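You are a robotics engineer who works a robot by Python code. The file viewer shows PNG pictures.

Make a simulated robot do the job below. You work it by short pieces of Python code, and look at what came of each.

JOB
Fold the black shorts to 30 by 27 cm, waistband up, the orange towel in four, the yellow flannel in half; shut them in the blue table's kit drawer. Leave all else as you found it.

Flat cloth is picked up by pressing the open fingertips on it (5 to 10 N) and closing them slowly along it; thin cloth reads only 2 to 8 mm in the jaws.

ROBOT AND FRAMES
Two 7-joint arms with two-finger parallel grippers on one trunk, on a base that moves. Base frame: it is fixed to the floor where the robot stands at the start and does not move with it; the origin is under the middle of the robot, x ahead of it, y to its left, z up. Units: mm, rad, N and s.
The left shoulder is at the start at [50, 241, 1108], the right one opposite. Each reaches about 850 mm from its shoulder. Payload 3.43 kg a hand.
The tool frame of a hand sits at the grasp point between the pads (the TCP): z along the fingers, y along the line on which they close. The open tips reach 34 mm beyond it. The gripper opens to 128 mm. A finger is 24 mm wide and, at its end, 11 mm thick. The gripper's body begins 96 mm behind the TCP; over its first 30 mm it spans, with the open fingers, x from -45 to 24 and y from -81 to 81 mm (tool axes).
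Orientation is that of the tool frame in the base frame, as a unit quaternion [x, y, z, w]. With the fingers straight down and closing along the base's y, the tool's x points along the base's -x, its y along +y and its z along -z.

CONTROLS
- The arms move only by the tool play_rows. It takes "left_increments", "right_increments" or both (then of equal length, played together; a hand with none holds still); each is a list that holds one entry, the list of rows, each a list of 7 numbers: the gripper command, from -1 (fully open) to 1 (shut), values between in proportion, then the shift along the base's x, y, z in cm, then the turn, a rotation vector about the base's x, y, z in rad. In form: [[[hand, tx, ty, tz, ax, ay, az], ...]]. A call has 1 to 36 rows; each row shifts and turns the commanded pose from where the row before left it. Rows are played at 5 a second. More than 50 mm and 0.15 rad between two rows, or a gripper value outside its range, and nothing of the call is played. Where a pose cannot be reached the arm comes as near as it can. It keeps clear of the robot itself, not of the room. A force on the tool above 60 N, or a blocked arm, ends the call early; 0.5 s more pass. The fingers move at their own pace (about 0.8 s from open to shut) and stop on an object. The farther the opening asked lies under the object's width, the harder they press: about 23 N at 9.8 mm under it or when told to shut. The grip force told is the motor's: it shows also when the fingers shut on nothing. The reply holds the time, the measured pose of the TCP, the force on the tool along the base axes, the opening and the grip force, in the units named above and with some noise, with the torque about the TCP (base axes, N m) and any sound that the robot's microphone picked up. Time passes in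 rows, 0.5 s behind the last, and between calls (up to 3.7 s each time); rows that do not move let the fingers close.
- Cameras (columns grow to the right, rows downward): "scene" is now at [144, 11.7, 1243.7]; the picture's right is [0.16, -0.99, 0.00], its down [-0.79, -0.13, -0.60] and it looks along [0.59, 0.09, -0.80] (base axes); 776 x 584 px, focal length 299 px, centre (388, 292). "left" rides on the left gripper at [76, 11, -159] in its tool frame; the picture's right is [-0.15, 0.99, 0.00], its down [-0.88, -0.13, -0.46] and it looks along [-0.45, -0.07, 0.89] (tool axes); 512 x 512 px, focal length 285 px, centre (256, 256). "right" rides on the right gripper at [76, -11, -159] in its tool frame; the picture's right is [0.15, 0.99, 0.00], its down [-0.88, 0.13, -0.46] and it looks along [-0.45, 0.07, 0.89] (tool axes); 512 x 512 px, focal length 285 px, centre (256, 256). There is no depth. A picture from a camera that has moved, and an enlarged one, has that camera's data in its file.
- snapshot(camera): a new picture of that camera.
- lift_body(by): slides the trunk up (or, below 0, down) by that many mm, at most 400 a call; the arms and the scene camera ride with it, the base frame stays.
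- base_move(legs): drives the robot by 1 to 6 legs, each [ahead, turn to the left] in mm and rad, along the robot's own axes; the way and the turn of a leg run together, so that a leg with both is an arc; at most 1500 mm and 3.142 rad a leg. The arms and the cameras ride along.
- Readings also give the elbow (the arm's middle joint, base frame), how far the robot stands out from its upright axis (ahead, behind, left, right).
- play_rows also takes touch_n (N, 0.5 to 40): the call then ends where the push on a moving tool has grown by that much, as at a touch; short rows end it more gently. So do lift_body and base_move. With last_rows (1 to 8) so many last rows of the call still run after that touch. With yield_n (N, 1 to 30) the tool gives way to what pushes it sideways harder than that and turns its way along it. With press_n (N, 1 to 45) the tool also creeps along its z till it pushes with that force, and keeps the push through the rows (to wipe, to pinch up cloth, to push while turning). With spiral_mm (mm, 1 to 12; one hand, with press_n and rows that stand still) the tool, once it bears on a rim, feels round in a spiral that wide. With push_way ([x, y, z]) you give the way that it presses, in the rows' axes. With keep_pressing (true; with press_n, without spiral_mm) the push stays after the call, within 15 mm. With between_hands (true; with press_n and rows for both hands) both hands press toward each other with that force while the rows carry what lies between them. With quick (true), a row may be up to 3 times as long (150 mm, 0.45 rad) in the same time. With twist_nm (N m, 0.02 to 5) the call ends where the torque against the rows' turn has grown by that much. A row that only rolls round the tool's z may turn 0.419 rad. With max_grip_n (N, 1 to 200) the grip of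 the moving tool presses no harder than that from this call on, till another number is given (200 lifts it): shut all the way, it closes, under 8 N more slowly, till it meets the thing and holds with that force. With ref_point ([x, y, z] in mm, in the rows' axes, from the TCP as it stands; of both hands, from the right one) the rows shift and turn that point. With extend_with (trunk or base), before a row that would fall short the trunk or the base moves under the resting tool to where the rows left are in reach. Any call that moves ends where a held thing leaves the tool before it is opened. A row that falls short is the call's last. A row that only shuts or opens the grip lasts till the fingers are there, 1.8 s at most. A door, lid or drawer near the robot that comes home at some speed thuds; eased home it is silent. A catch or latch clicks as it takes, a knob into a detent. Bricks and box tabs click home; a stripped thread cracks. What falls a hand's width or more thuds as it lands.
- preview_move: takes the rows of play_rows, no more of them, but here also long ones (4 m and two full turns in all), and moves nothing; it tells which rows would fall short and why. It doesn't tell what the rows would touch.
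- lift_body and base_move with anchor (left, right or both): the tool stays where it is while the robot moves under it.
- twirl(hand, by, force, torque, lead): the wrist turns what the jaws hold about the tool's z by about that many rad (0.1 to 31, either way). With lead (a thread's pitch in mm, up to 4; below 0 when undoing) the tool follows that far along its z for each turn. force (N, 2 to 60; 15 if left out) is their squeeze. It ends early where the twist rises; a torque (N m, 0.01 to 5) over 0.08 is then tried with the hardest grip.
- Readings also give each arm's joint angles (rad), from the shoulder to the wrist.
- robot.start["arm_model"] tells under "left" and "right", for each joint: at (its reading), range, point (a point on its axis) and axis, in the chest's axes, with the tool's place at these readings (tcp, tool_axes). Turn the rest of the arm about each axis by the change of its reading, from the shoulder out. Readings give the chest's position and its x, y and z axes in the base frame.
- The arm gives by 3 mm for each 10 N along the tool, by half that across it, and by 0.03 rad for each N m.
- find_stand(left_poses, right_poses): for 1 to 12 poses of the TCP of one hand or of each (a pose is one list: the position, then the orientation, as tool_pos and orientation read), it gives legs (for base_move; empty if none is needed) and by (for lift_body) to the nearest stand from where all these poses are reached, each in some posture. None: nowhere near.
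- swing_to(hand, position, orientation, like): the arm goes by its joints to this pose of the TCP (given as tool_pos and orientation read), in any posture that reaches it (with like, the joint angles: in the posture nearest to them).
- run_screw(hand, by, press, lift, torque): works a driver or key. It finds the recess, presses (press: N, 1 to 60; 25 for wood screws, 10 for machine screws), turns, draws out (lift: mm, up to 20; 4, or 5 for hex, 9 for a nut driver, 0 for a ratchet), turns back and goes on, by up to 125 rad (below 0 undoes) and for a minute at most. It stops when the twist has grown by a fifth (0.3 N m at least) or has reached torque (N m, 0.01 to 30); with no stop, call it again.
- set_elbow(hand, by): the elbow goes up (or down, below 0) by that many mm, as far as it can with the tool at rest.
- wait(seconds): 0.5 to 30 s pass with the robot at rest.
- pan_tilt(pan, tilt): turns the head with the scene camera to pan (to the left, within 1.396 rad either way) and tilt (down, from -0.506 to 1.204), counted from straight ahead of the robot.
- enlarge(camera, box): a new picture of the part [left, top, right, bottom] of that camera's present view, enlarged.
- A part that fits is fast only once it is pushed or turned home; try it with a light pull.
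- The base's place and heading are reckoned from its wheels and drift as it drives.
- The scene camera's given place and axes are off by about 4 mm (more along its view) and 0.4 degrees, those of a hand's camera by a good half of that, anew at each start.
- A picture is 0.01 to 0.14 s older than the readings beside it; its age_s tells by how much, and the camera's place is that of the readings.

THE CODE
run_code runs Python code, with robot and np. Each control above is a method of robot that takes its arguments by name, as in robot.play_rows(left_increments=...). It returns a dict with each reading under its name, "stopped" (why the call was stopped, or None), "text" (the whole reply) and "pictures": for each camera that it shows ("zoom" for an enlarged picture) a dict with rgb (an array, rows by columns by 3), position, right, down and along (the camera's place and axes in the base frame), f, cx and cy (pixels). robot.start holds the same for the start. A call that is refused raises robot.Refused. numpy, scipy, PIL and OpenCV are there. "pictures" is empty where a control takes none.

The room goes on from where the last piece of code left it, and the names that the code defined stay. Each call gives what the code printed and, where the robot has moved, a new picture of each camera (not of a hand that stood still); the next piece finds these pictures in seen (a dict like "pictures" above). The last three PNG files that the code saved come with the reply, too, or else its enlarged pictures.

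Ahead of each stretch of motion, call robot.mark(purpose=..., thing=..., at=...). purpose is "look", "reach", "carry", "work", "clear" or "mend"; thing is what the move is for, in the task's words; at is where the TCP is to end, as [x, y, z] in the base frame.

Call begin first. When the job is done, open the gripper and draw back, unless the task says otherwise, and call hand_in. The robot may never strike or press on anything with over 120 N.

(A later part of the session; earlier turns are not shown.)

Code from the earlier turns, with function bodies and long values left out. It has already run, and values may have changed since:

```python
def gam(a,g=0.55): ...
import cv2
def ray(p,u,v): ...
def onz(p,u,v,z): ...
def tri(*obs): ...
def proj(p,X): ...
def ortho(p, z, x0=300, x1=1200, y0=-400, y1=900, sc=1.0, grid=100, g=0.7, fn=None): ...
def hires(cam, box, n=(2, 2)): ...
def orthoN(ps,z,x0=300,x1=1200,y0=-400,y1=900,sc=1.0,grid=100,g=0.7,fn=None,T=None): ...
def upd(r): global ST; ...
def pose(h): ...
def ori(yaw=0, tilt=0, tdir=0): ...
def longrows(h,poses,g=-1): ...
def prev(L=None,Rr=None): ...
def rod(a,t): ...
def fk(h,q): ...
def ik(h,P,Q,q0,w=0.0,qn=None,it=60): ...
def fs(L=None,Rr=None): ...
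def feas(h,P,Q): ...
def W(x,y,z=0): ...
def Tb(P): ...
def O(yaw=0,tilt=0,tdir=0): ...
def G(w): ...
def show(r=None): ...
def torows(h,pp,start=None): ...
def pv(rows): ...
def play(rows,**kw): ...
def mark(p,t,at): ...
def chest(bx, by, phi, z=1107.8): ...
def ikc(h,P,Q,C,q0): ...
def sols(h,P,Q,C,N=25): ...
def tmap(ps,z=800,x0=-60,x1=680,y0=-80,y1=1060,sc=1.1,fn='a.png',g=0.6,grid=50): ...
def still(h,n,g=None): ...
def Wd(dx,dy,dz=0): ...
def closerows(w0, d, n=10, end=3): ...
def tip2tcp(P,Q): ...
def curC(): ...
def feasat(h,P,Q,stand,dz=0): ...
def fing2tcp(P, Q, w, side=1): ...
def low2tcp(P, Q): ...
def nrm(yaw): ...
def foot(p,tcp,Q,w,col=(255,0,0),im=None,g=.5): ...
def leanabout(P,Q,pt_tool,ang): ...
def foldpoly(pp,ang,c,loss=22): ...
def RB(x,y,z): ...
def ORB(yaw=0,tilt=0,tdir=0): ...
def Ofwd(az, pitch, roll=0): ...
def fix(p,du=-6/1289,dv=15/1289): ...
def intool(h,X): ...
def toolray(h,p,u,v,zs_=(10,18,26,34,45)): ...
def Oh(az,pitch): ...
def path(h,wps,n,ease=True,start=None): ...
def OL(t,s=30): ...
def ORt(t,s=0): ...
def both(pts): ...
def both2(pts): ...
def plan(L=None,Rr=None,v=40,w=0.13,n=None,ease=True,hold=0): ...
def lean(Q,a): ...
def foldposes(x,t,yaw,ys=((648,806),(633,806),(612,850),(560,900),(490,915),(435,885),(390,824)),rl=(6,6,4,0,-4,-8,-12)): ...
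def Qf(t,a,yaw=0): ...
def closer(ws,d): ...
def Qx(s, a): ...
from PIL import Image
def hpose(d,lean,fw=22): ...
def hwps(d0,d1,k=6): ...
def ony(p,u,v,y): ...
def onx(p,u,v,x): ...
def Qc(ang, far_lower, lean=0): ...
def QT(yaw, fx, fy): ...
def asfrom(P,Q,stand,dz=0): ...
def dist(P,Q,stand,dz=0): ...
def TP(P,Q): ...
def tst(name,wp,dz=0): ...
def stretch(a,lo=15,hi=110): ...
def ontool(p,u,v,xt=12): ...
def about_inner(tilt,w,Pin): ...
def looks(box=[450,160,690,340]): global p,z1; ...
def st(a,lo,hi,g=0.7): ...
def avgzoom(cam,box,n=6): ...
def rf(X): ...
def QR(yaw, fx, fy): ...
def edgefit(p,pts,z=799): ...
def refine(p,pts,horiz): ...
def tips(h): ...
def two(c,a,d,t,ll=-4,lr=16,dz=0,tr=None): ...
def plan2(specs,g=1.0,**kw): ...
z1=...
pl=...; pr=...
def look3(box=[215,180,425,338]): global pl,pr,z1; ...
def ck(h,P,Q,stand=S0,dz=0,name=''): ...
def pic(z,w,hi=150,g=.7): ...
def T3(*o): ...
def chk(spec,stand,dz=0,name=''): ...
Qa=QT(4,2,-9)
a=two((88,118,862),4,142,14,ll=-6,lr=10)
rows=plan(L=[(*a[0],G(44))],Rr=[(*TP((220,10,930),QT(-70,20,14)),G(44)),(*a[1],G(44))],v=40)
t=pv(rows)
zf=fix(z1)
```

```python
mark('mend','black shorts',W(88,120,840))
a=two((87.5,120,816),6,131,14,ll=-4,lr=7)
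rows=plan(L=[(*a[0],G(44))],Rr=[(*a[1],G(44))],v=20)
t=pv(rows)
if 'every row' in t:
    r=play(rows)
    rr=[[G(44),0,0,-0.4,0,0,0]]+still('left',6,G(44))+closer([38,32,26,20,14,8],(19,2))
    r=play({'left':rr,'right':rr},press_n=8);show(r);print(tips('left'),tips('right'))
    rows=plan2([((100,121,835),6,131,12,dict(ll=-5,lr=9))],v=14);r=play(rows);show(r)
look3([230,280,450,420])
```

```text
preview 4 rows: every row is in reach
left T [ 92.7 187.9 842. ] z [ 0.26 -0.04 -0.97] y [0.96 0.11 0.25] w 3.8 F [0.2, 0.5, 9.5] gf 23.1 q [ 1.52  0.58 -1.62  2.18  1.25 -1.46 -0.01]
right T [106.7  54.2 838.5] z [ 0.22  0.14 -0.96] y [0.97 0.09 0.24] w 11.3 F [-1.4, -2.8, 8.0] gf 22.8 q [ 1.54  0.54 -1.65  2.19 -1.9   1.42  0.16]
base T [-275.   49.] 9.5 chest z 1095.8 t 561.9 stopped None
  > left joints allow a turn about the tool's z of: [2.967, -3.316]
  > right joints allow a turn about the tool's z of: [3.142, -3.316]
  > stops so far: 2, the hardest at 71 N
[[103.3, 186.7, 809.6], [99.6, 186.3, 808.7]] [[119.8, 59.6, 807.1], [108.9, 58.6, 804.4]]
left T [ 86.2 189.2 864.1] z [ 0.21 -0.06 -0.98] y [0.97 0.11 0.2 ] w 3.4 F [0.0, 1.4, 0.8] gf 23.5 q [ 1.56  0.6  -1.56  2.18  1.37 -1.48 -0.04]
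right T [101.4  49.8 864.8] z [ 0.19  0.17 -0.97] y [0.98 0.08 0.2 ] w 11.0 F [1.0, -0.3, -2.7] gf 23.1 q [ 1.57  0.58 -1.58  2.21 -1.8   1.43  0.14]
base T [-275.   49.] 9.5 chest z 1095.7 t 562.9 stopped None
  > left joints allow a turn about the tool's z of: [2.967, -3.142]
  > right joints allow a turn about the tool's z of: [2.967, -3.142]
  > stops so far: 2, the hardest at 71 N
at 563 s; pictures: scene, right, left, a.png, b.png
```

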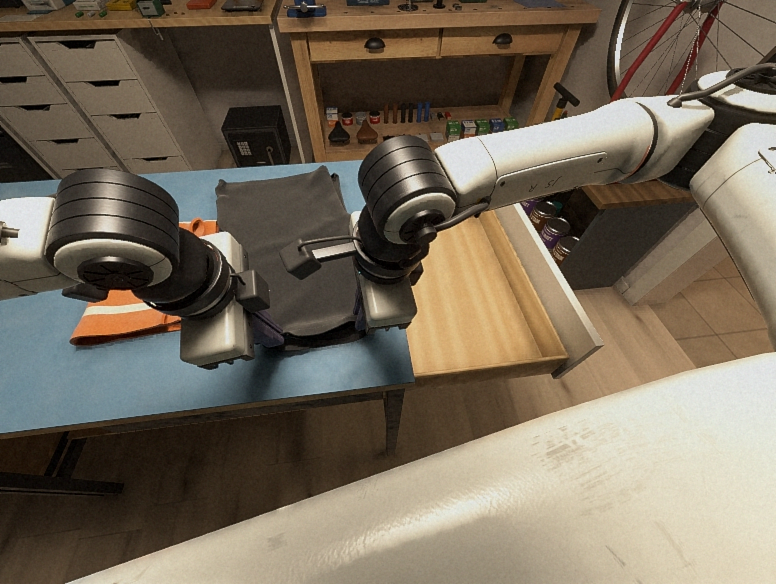

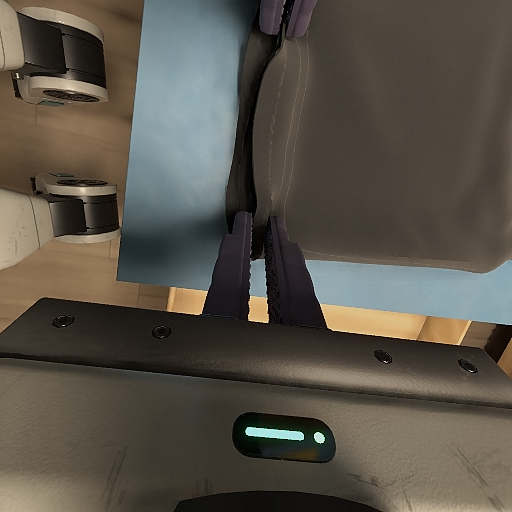

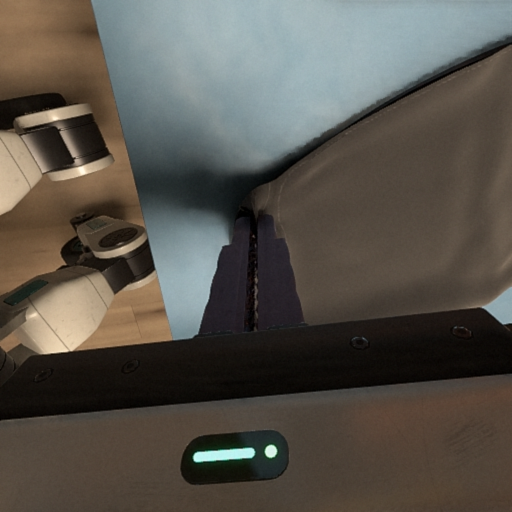

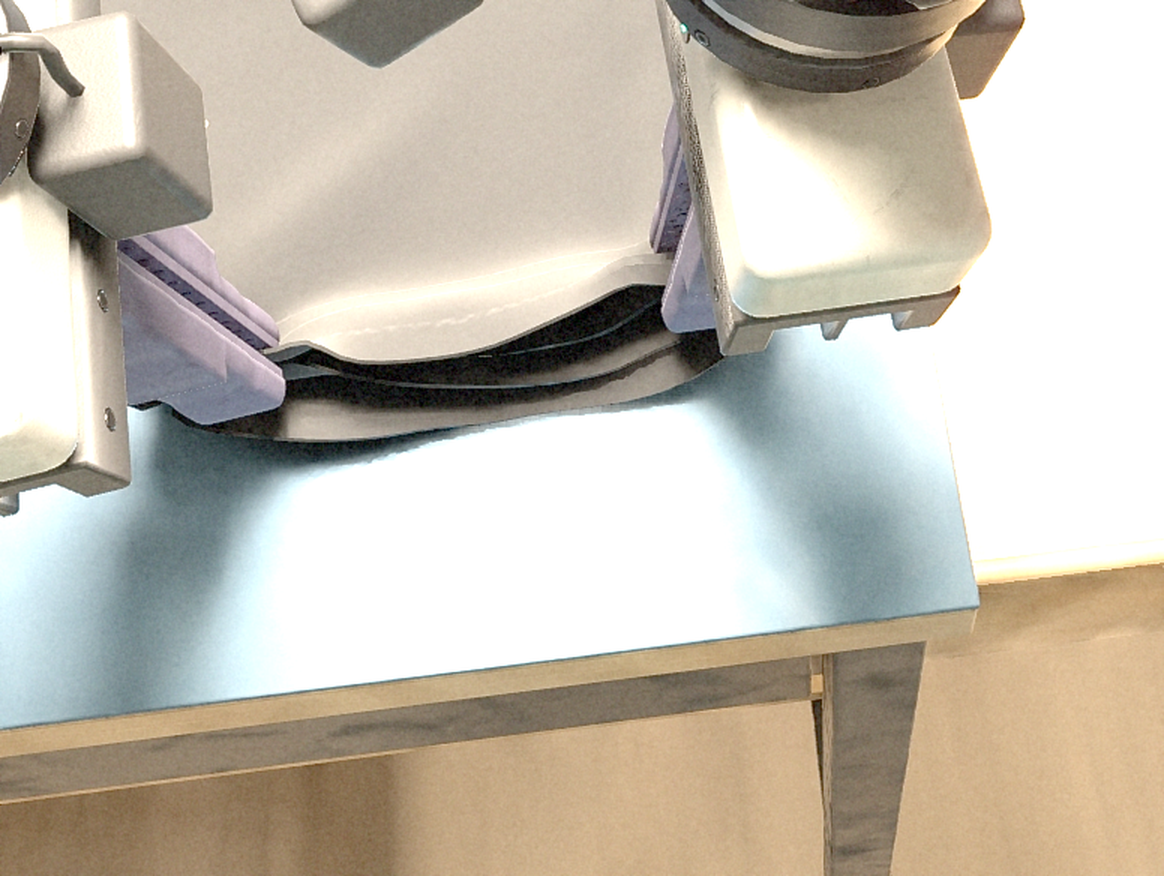

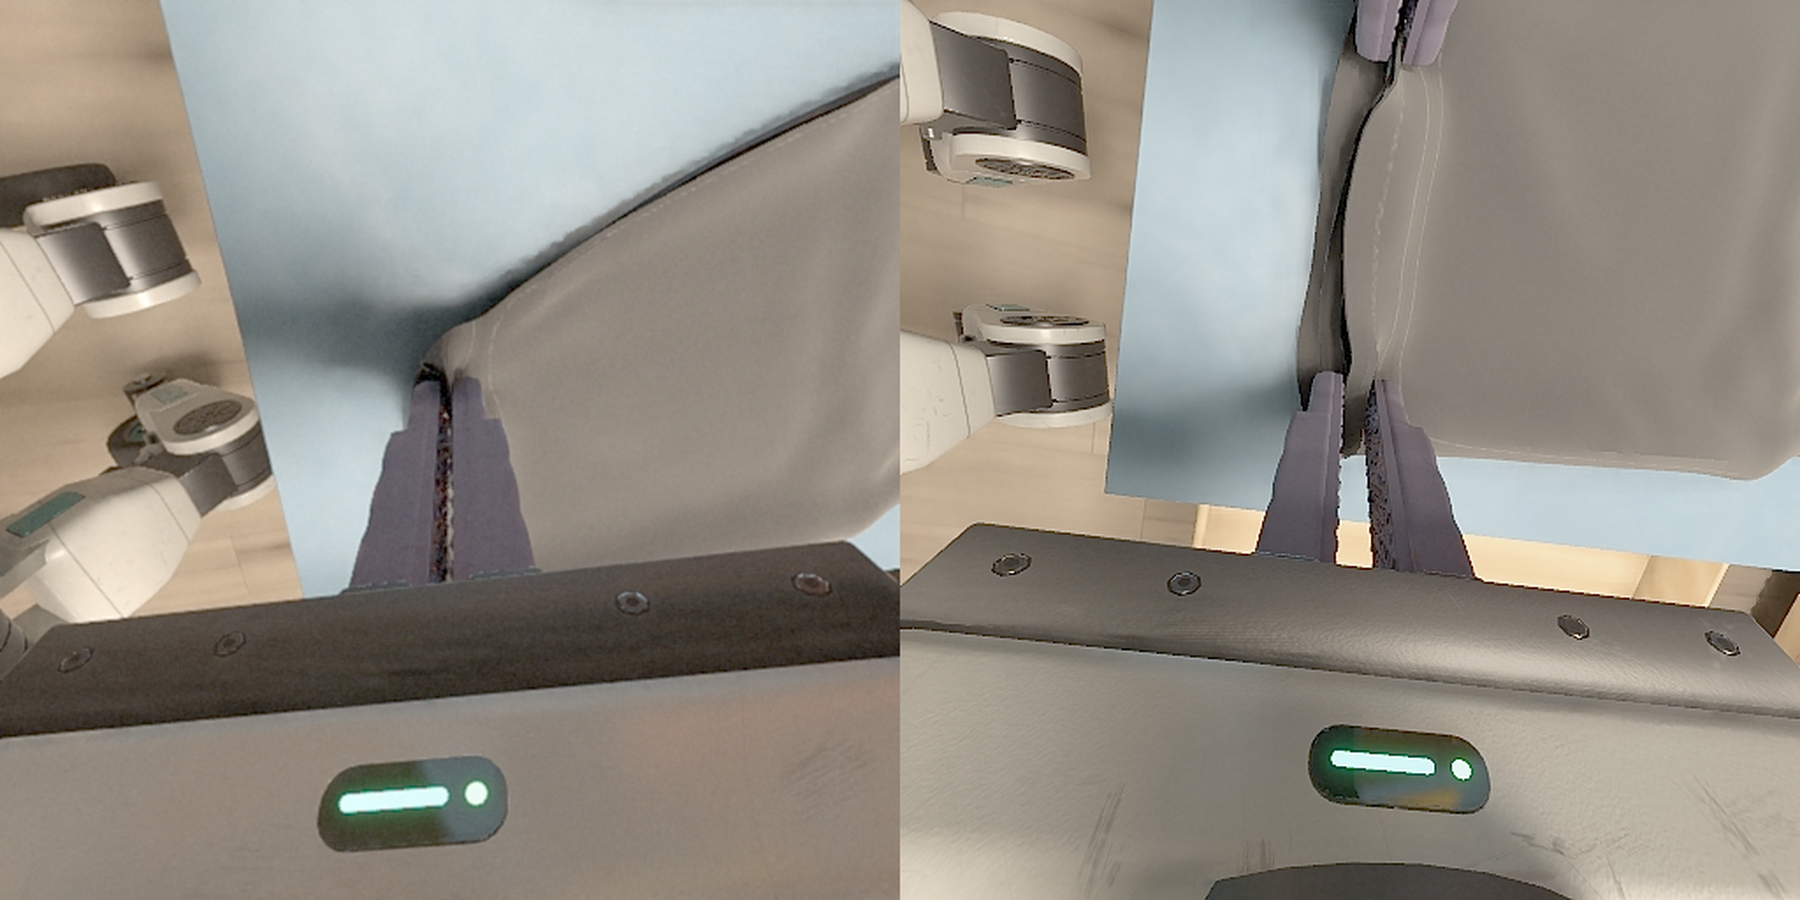

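```python
zl=avgzoom('left',[200,150,320,270],4);zr=avgzoom('right',[205,0,325,120],4);zs=avgzoom('scene',[240,315,320,375],6);zr2=avgzoom('right',[205,150,325,270],4)
Image.fromarray(np.hstack([st(zl['rgb'],0,120,.6),st(zr['rgb'],0,120,.6),st(zr2['rgb'],0,120,.6)])).save('a.png');Image.fromarray(st(zs['rgb'],0,70,.55)).save('b.png')
```

```text
at 563 s; pictures: a.png, b.png
```

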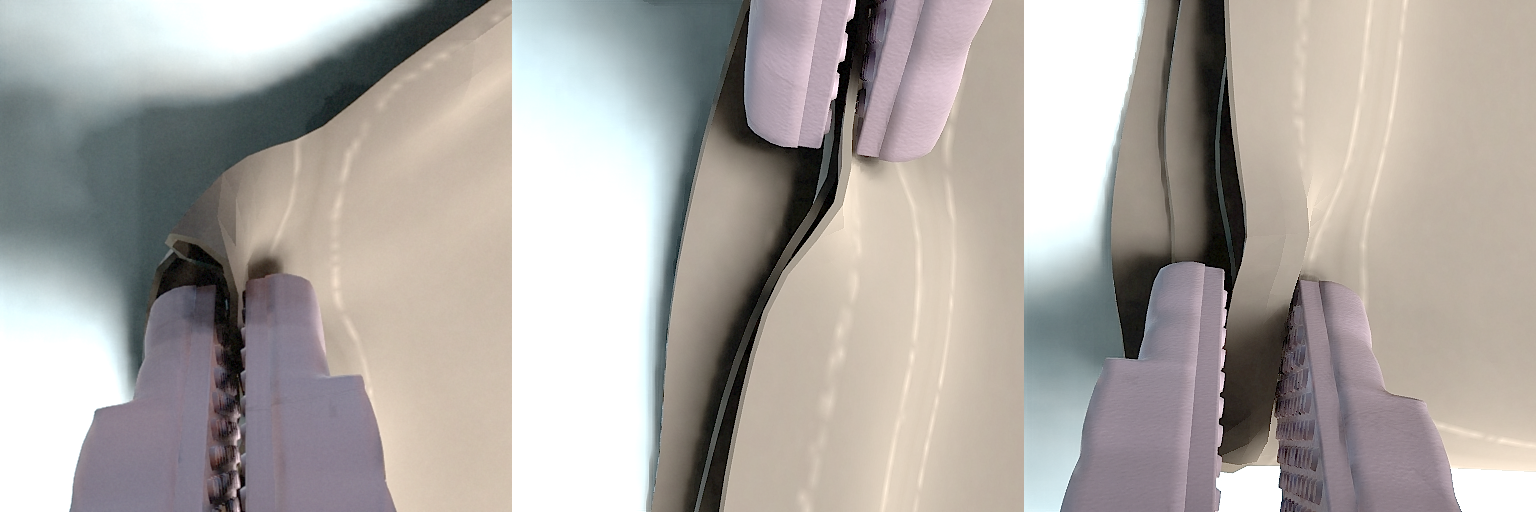

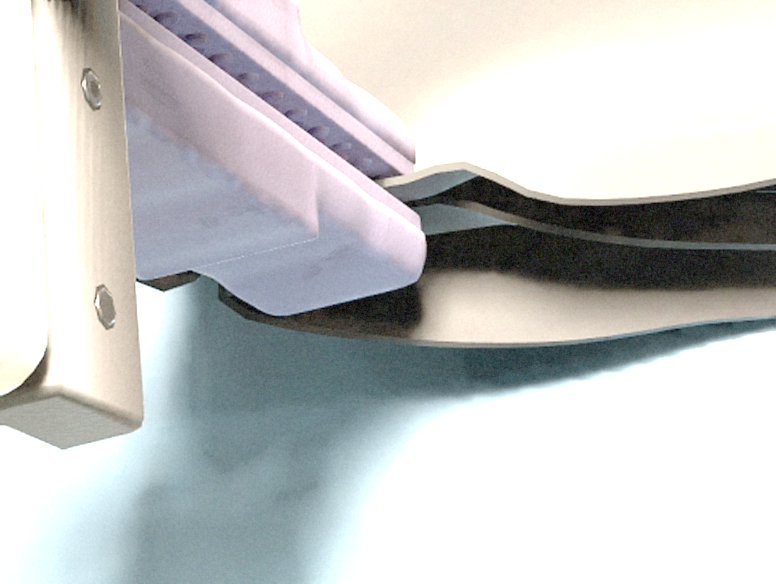

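```python
print(T3((zl,165,265),(fix(zs),220,293)))
mark('work','black shorts',W(200,125,1020))
rows=plan2([((55,106,824),6,131,2,dict(ll=-8,lr=14)),((16,92,830),6,131,-6,dict(ll=-10,lr=18))],v=24)
t=pv(rows)
if 'every row' in t:
    r=play(rows)
    rows=plan2([((48,97,905),7,131,-2,dict(ll=-10,lr=18)),((125,107,972),8,131,8,dict(ll=-9,lr=17)),((225,120,1000),8,131,18,dict(ll=-8,lr=16))],v=32)
    t=pv(rows)
    if 'every row' in t: r=play(rows)
    show(r)
look3([170,100,470,420])
```

```text
(array([ 81., 203., 835.]), [np.float64(0.9), np.float64(0.9)])
preview 5 rows: every row is in reach
preview 12 rows: every row is in reach
left T [ 205.   188.1 1032.4] z [ 0.33 -0.1  -0.94] y [0.94 0.15 0.31] w 3.1 F [0.7, 2.9, 0.4] gf 23.2 q [ 1.81  0.47 -1.36  1.7   1.57 -1.61 -0.35]
right T [ 225.6   44.2 1030.8] z [ 0.26  0.31 -0.92] y [0.95 0.1  0.3 ] w 11.0 F [-0.8, 0.0, -1.0] gf 23.6 q [ 1.78  0.64 -1.35  1.79 -1.52  1.5  -0.36]
base T [-275.   49.] 9.5 chest z 1096.4 t 567.5 stopped None
  > left joints allow a turn about the tool's z of: [2.618, -3.316]
  > right joints allow a turn about the tool's z of: [3.316, -2.618]
  > stops so far: 2, the hardest at 71 N
at 568 s; pictures: scene, right, left, a.png, b.png
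```

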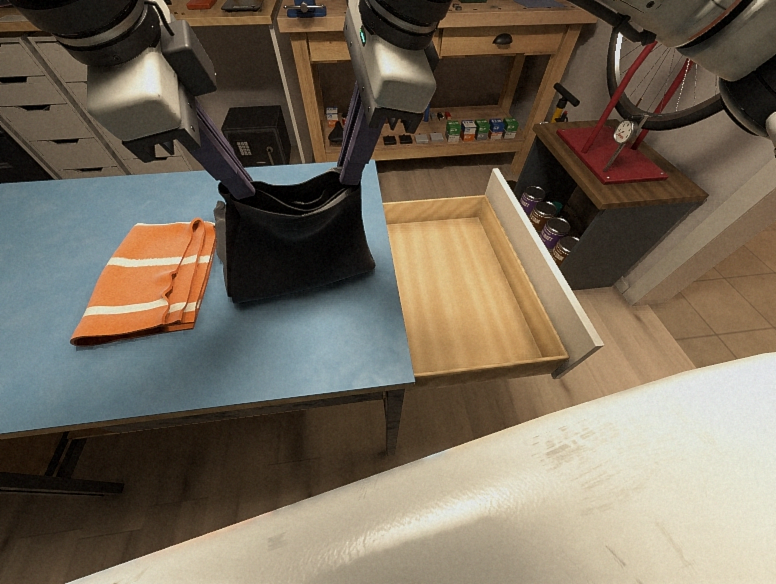

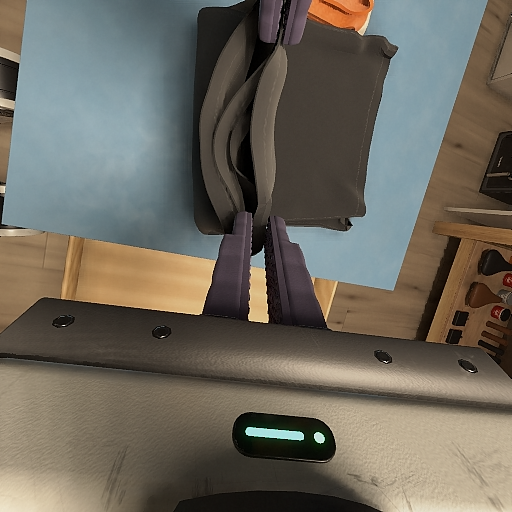

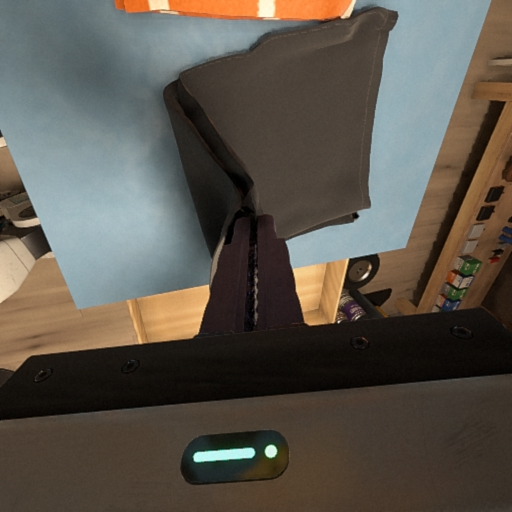

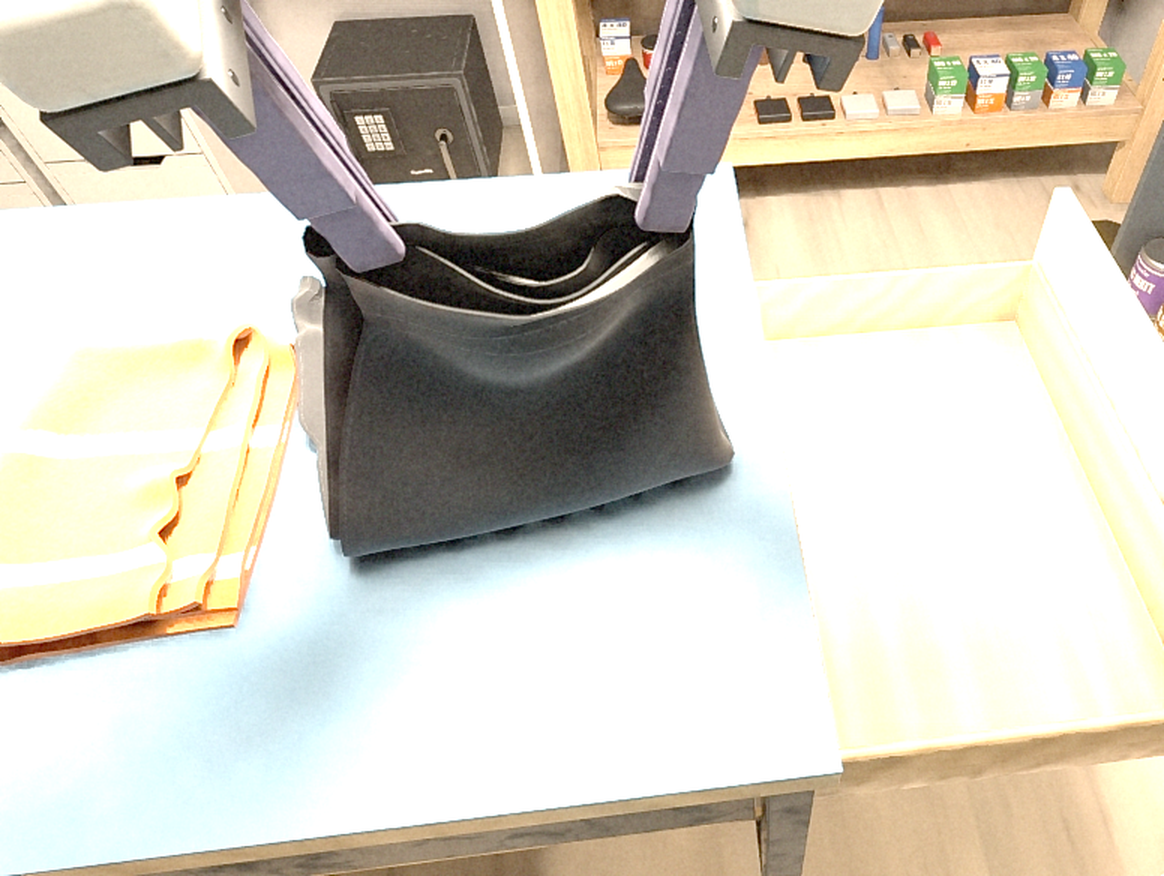

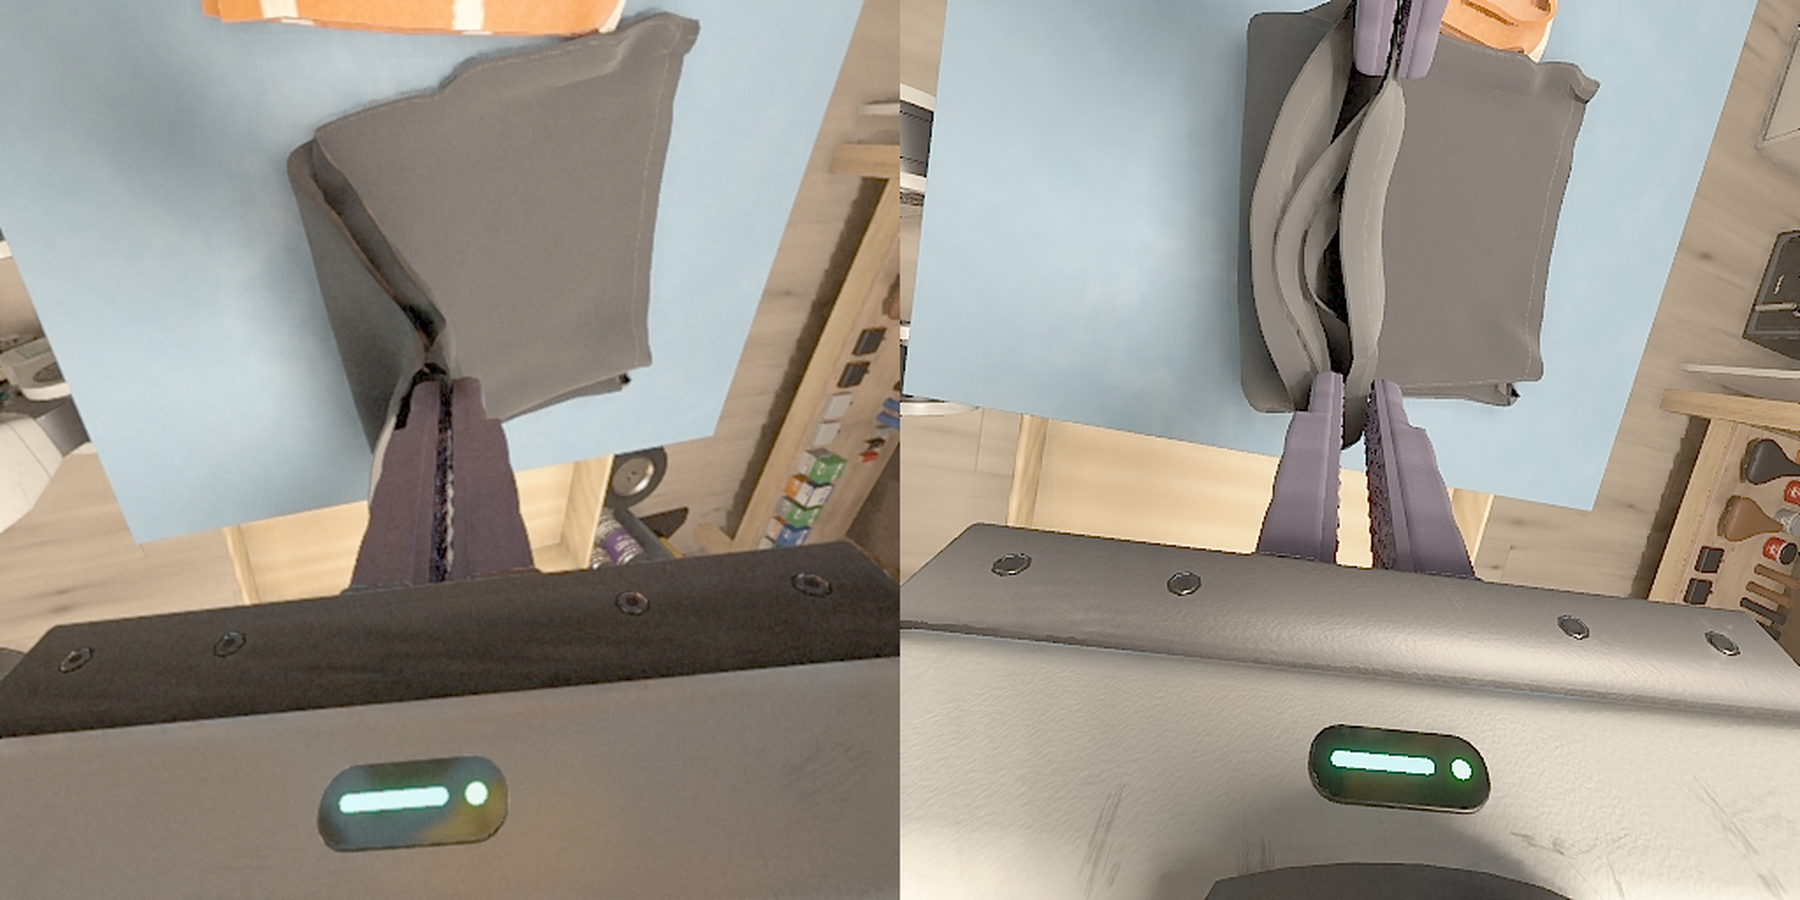

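```python
for n,a_,b_ in[('hem outer',(397,14),(397,48)),('hem inner top',(370,207),(366,215)),('hem inner low',(357,215),(352,225))]:
    print(n,T3((pl,*a_),(pr,*b_)),Tb(onz(pl,*a_,808)).round(),Tb(onz(pr,*b_,808)).round())
print('hem mid',Tb(onz(pl,373,120,808)).round(),Tb(onz(pr,376,125,808)).round())
print('fold L',Tb(onz(pl,164,92,812)).round(),'fold R',Tb(onz(pr,195,225,812)).round(),Tb(onz(pr,198,15,812)).round(),Tb(onz(pr,210,234,806)).round())
zf=fix(z1);print('scene',[Tb(onz(zf,u*776/1164,v*776/1164,810)).round()[:2] for u,v in((345,555),(732,462))])
```

```text
hem outer (array([449., 341., 821.]), [np.float64(0.9), np.float64(0.9)]) [461. 344. 808.] [458. 350. 808.]
hem inner top (array([469., 103., 832.]), [np.float64(0.9), np.float64(0.9)]) [489.  91. 808.] [490. 105. 808.]
hem inner low (array([460.,  83., 816.]), [np.float64(1.4), np.float64(1.4)]) [466.  79. 808.] [469.  84. 808.]
hem mid [458. 227. 808.] [460. 240. 808.]
fold L [176. 264. 812.] fold R [220.  32. 812.] [175. 268. 812.] [244.  23. 806.]
scene [array([184., 270.]), array([226.,  24.])]
at 568 s; pictures: none, as the robot has not moved
```

```python
mark('work','black shorts',W(425,160,850))
rows=plan2([((335,142,962),8,131,26,dict(ll=-6,lr=15)),((410,155,890),8,131,31,dict(ll=-5,lr=14)),((444,161,828),8,131,33,dict(ll=-4,lr=12))],v=30)
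t=pv(rows)
if 'every row' in t:
    r=play(rows);show(r)
look3([170,130,470,380])
```

```text
preview 13 rows: every row is in reach
left T [415.1 225.2 856.3] z [ 0.55  0.01 -0.84] y [0.83 0.13 0.54] w 3.4 F [1.2, 0.4, 1.4] gf 22.6 q [ 1.49  0.18 -1.57  0.96  1.13 -1.07 -0.7 ]
right T [435.5  88.4 857.2] z [ 0.5   0.24 -0.83] y [0.85 0.06 0.53] w 10.8 F [0.0, -1.9, 0.0] gf 22.3 q [ 1.48  0.28 -1.55  1.04 -1.94  1.   -0.69]
base T [-275.   49.] 9.5 chest z 1096.3 t 571.1 stopped None
  > left joints allow a turn about the tool's z of: [2.269, -4.189]
  > right joints allow a turn about the tool's z of: [3.84, -2.269]
  > stops so far: 2, the hardest at 71 N
at 571 s; pictures: scene, right, left, a.png, b.png
```

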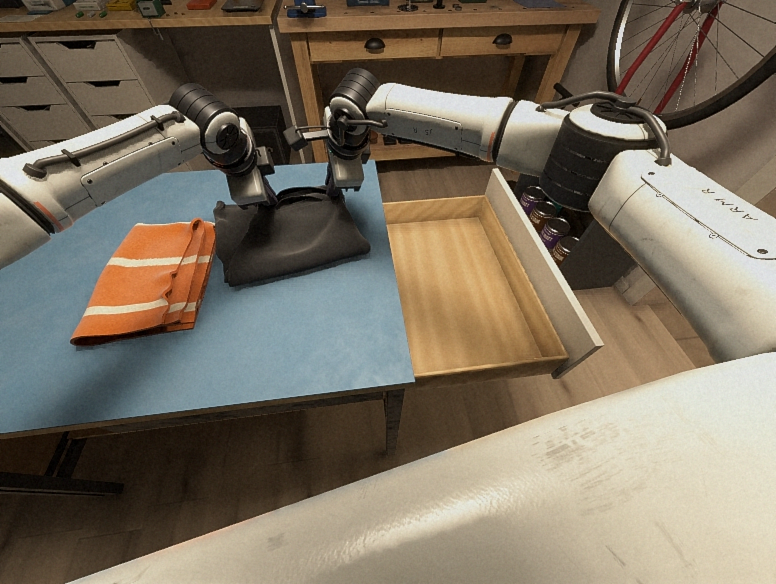

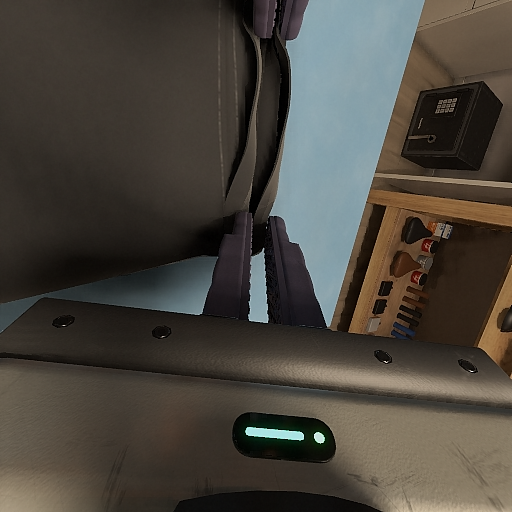

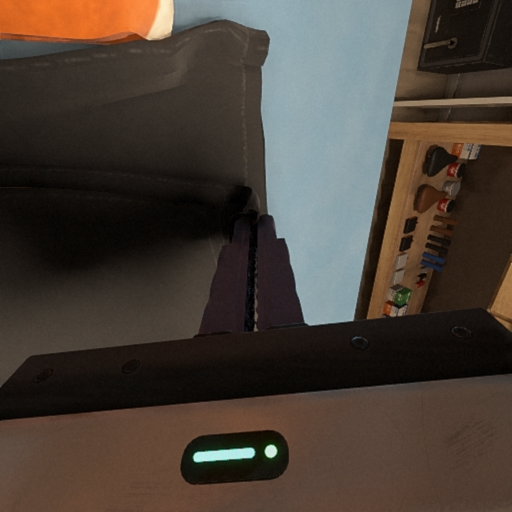

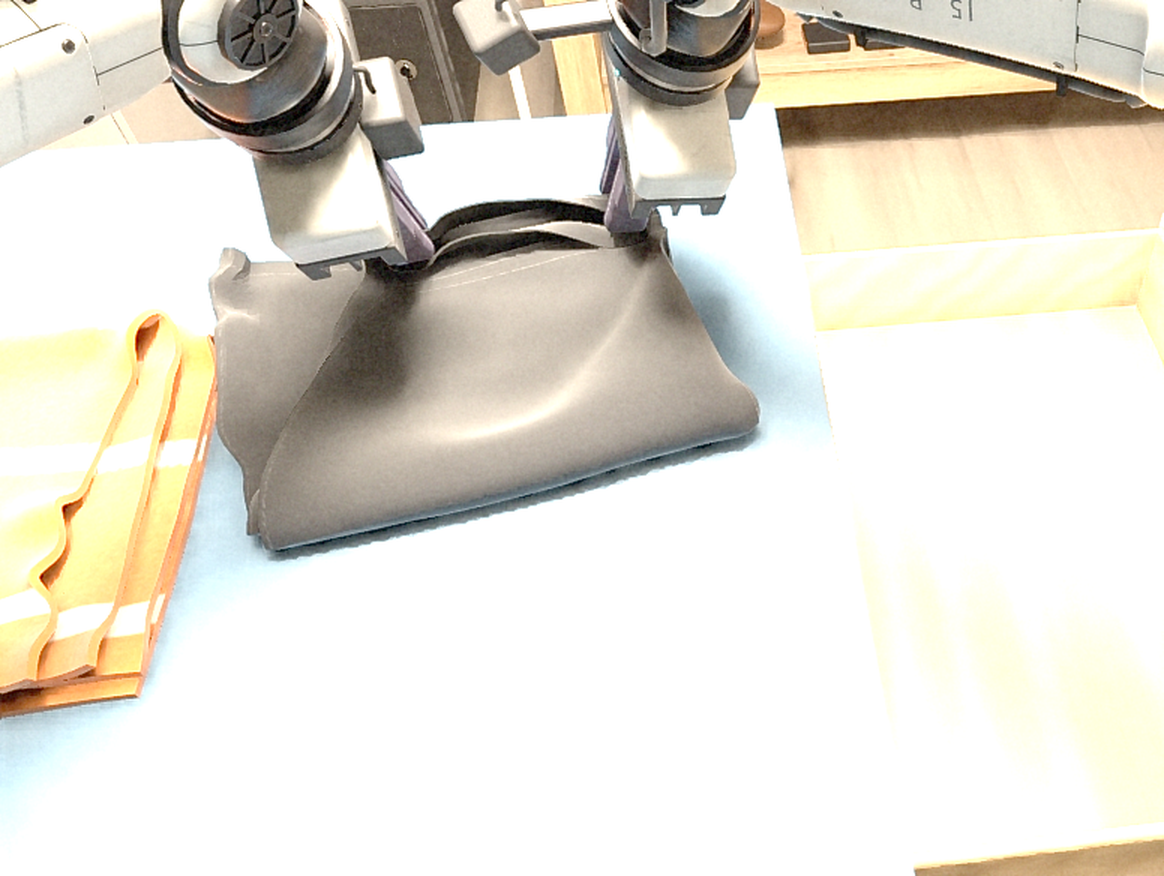

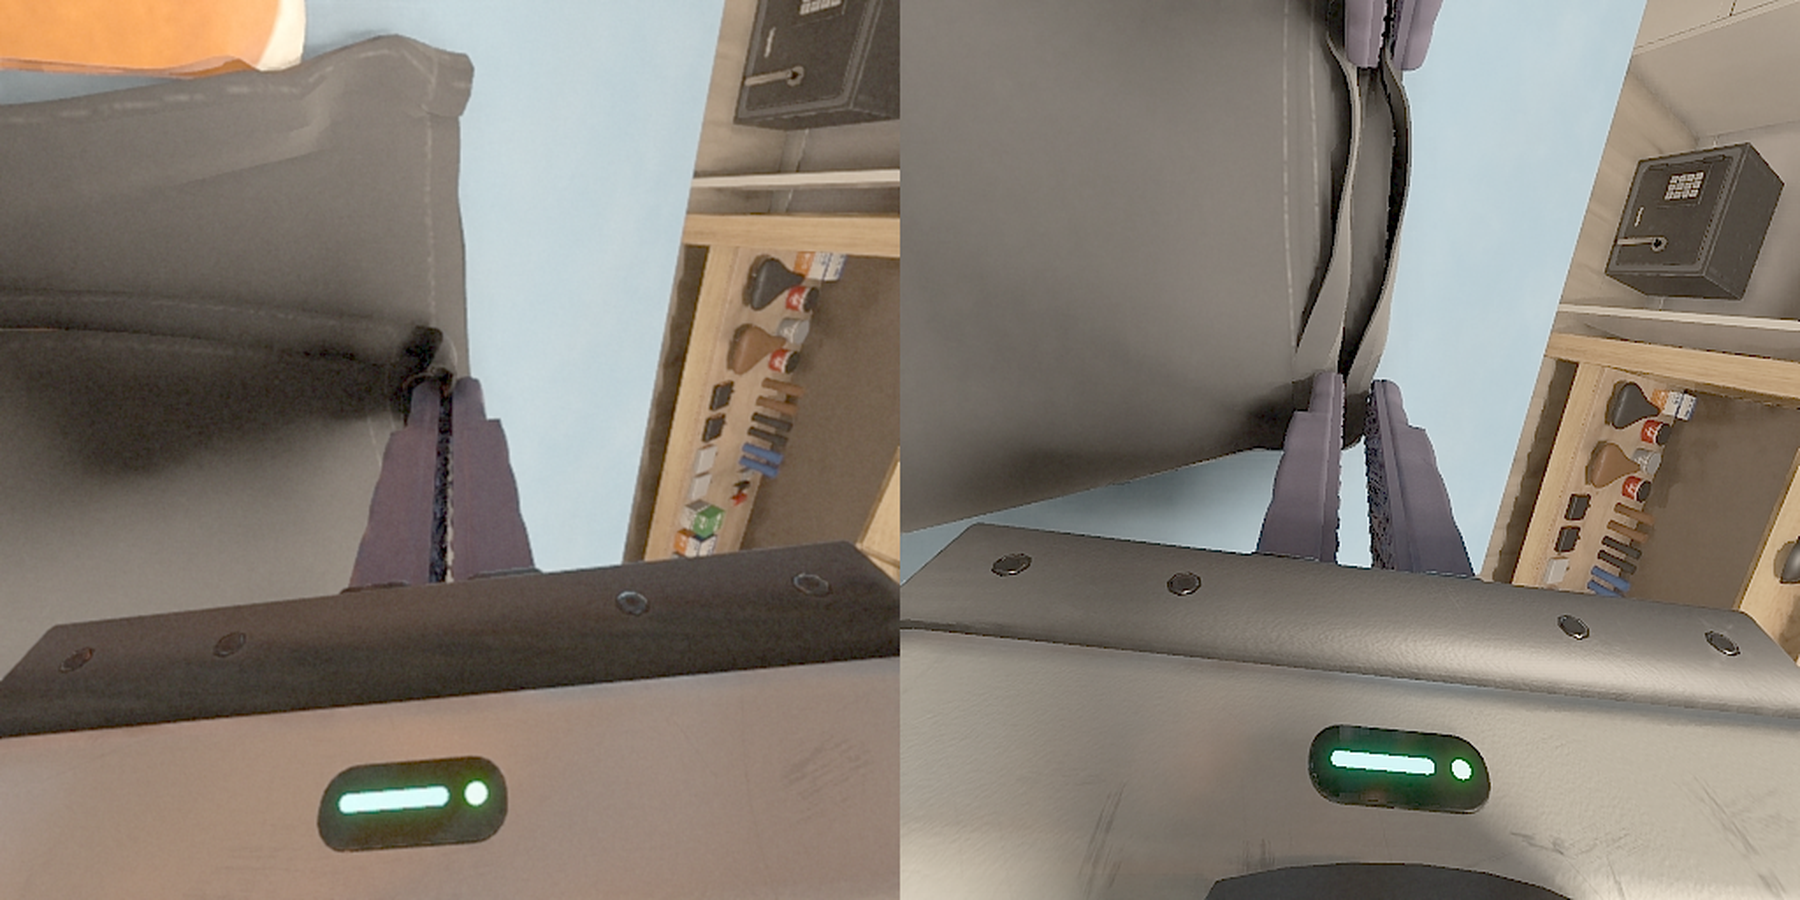

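```python
zf=fix(z1);print('crease',[Tb(onz(zf,u*776/1164,v*776/1164,808)).round()[:2] for u,v in((270,550),(520,492),(757,428))])
mark('clear','black shorts',W(440,160,920))
rows=plan2([((450,162,830),8,134,33,dict(ll=-4,lr=12))],n=2);r=play(rows)
rows=plan2([((457,163,838),8,134,33,dict(ll=-4,lr=12))],g=G(30),n=4);r=play(rows)
mark('reach','black shorts',W(230,150,900))
a1=two((466,164,880),8,134,33,ll=-4,lr=12);a2=two((340,155,935),9,160,24,ll=-4,lr=10);a3=two((228,150,885),10,180,14,ll=-3,lr=6)
rows=plan(L=[(*a1[0],G(32)),(*a2[0],G(45)),(*a3[0],G(56))],Rr=[(*a1[1],G(32)),(*a2[1],G(45)),(*a3[1],G(56))],v=40)
t=pv(rows)
if 'every row' in t:
    r=play(rows);show(r)
look3([170,130,470,380])
```

```text
crease [array([220., 281.]), array([242., 157.]), array([271.,  29.])]
preview 13 rows: every row is in reach
left T [203.8 239.1 917.9] z [ 0.25 -0.01 -0.97] y [0.95 0.17 0.24] w 54.2 F [2.0, 1.1, 1.2] gf 0.1 q [ 1.65  0.57 -1.51  1.76  1.44 -1.52 -0.36]
right T [237.   56.9 917.2] z [ 0.22  0.14 -0.97] y [0.96 0.16 0.24] w 55.7 F [1.8, -0.1, -1.7] gf 0.1 q [ 1.66  0.51 -1.52  1.72 -1.68  1.47 -0.36]
base T [-275.   49.] 9.5 chest z 1096.0 t 576.6 stopped None
  > left joints allow a turn about the tool's z of: [2.618, -3.316]
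  > right joints allow a turn about the tool's z of: [3.316, -2.618]
  > stops so far: 2, the hardest at 71 N
at 577 s; pictures: scene, right, left, a.png, b.png
```

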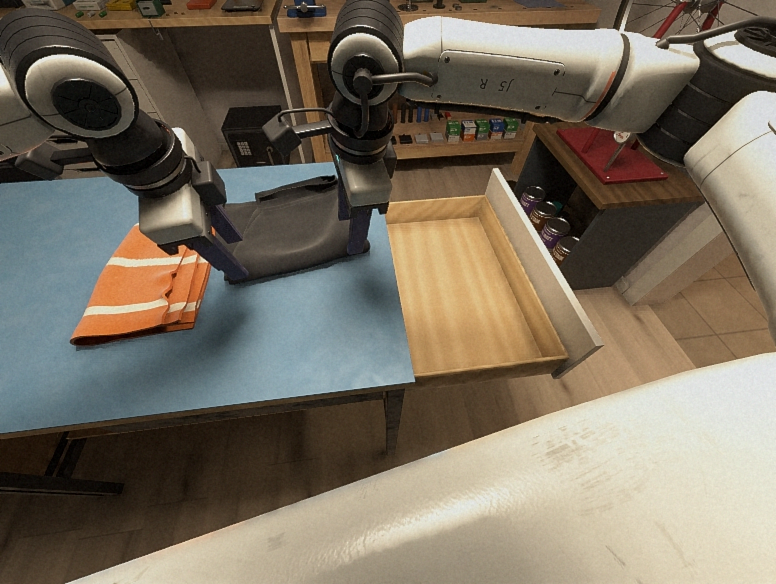

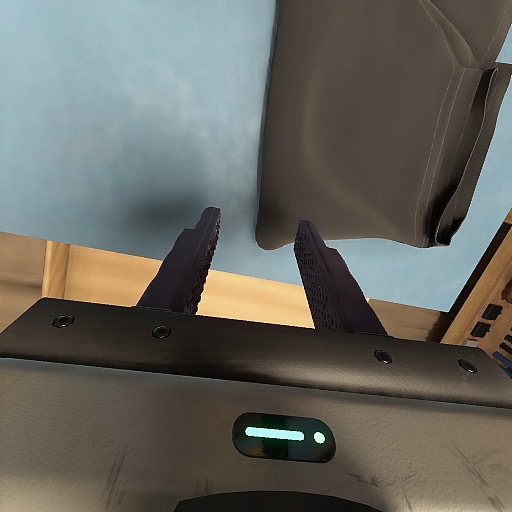

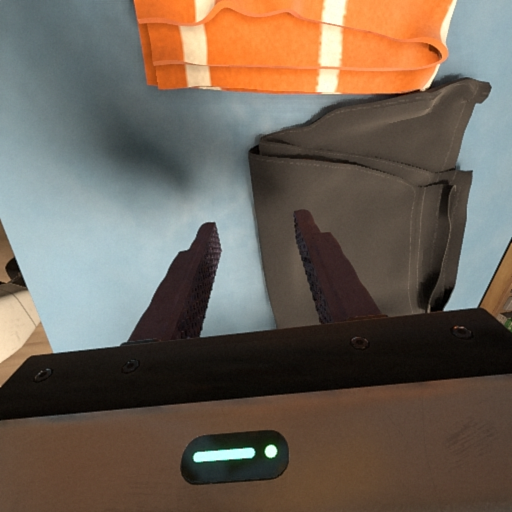

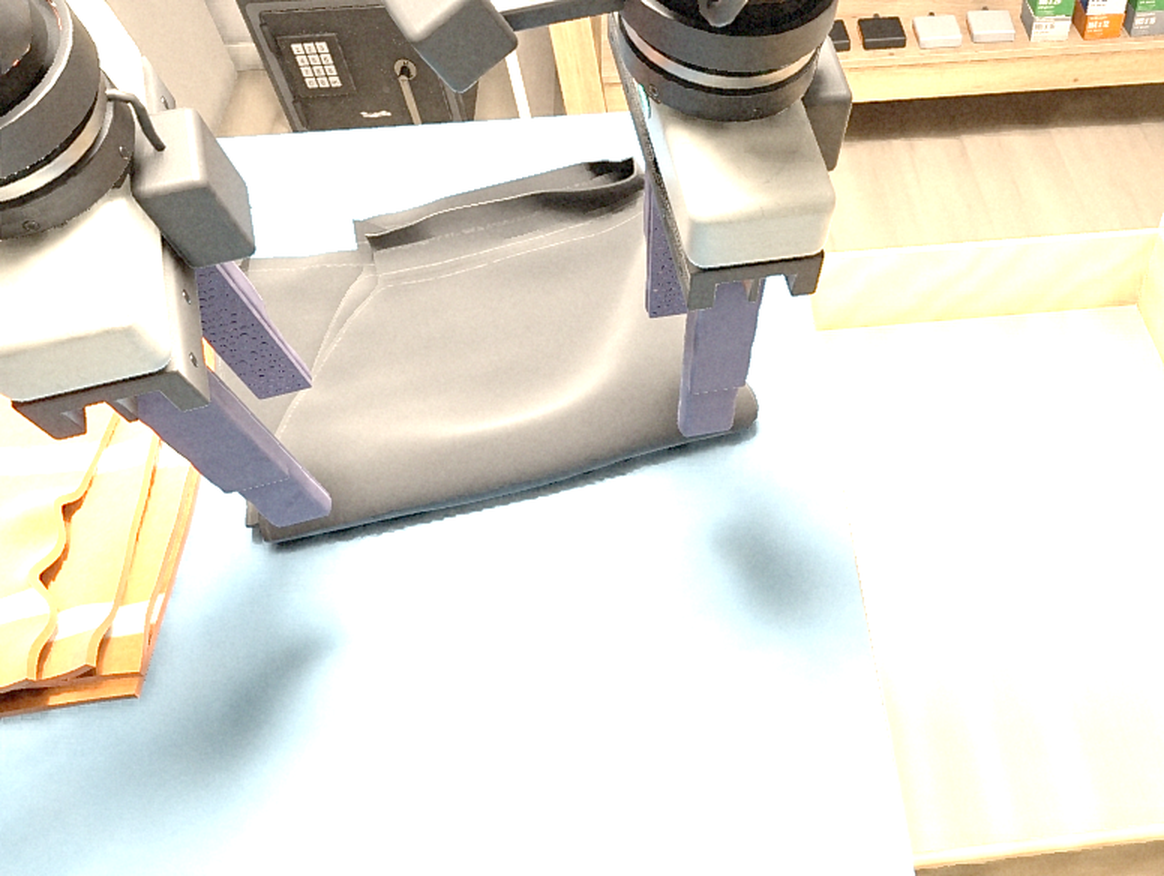

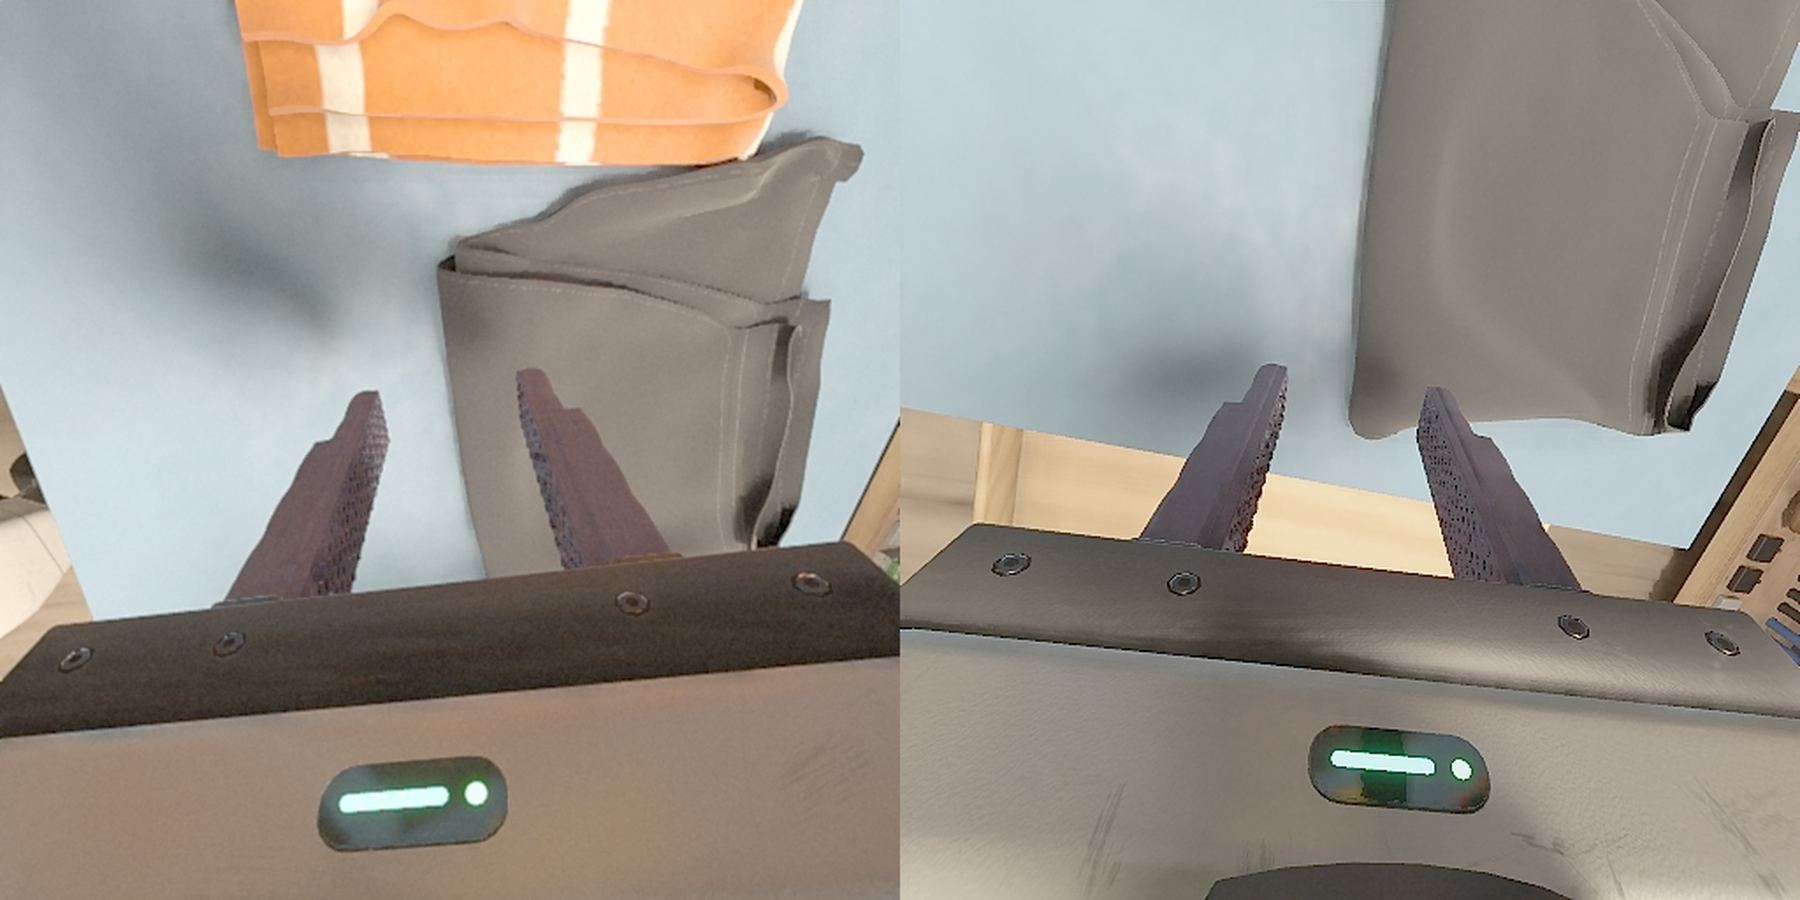

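```python
PL=[Tb(onz(pl,*uv,z))[:2] for uv,z in(((249,151),812),((259,137),808),((322,112),808),((465,78),812),((491,85),820),((472,171),815),((262,270),812))]
PR=[Tb(onz(pr,*uv,z))[:2] for uv,z in(((256,235),812),((267,249),812),((259,170),812),((276,5),812),((425,247),818),((449,244),820),((510,64),815))]
print(np.round(PL));print(np.round(PR))
A=np.array(PL+PR,np.float32);print(cv2.minAreaRect(A))
a_=np.radians(11);M=np.array([[np.cos(a_),np.sin(a_)],[-np.sin(a_),np.cos(a_)]]);B=(A-A[7])@M.T;print(B.round().tolist())
```

```text
[[223. 284.]
 [233. 295.]
 [291. 316.]
 [432. 349.]
 [457. 343.]
 [479. 262.]
 [239. 160.]]
[[272.  39.]
 [288.  27.]
 [255. 100.]
 [230. 220.]
 [480.  74.]
 [511.  85.]
 [470. 269.]]
((364.0452575683594, 189.78915405273438), (256.484130859375, 280.5259094238281), 13.64594841003418)
[[-2.0, 250.0], [10.0, 259.0], [71.0, 269.0], [217.0, 273.0], [240.0, 263.0], [245.0, 179.0], [-9.0, 125.0], [0.0, 0.0], [14.0, -15.0], [-5.0, 63.0], [-7.0, 185.0], [211.0, -6.0], [244.0, -0.0], [238.0, 188.0]]
at 577 s; pictures: none, as the robot has not moved
```

```python
for S,dz in[((-275,49,-15),0),((-275,49,-25),0),((-275,49,-25),-60),((-260,-60,-10),0),((-255,-130,0),0)]:
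    print(S,dz)
    chk(two((365,-175,900),0,187,22,ll=0,lr=0),S,dz,' top')
    chk(two((230,-175,770),0,187,18,ll=0,lr=0),S,dz,' mid')
    chk(two((115,-175,643),0,187,12,ll=0,lr=0),S,dz,' end')
```

```text
(-275, 49, -15) 0
 top -> every row is in reach
 mid -> every row is in reach
 end -> every row is in reach
(-275, 49, -25) 0
 top -> every row is in reach
 mid -> every row is in reach
 end -> every row is in reach
(-275, 49, -25) -60
 top -> every row is in reach
 mid -> every row is in reach
 end -> every row is in reach
(-260, -60, -10) 0
 top -> every row is in reach
 mid -> every row is in reach
 end -> every row is in reach
(-255, -130, 0) 0
 top -> every row is in reach
 mid -> every row is in reach
 end -> every row is in reach
at 577 s; pictures: scene
```

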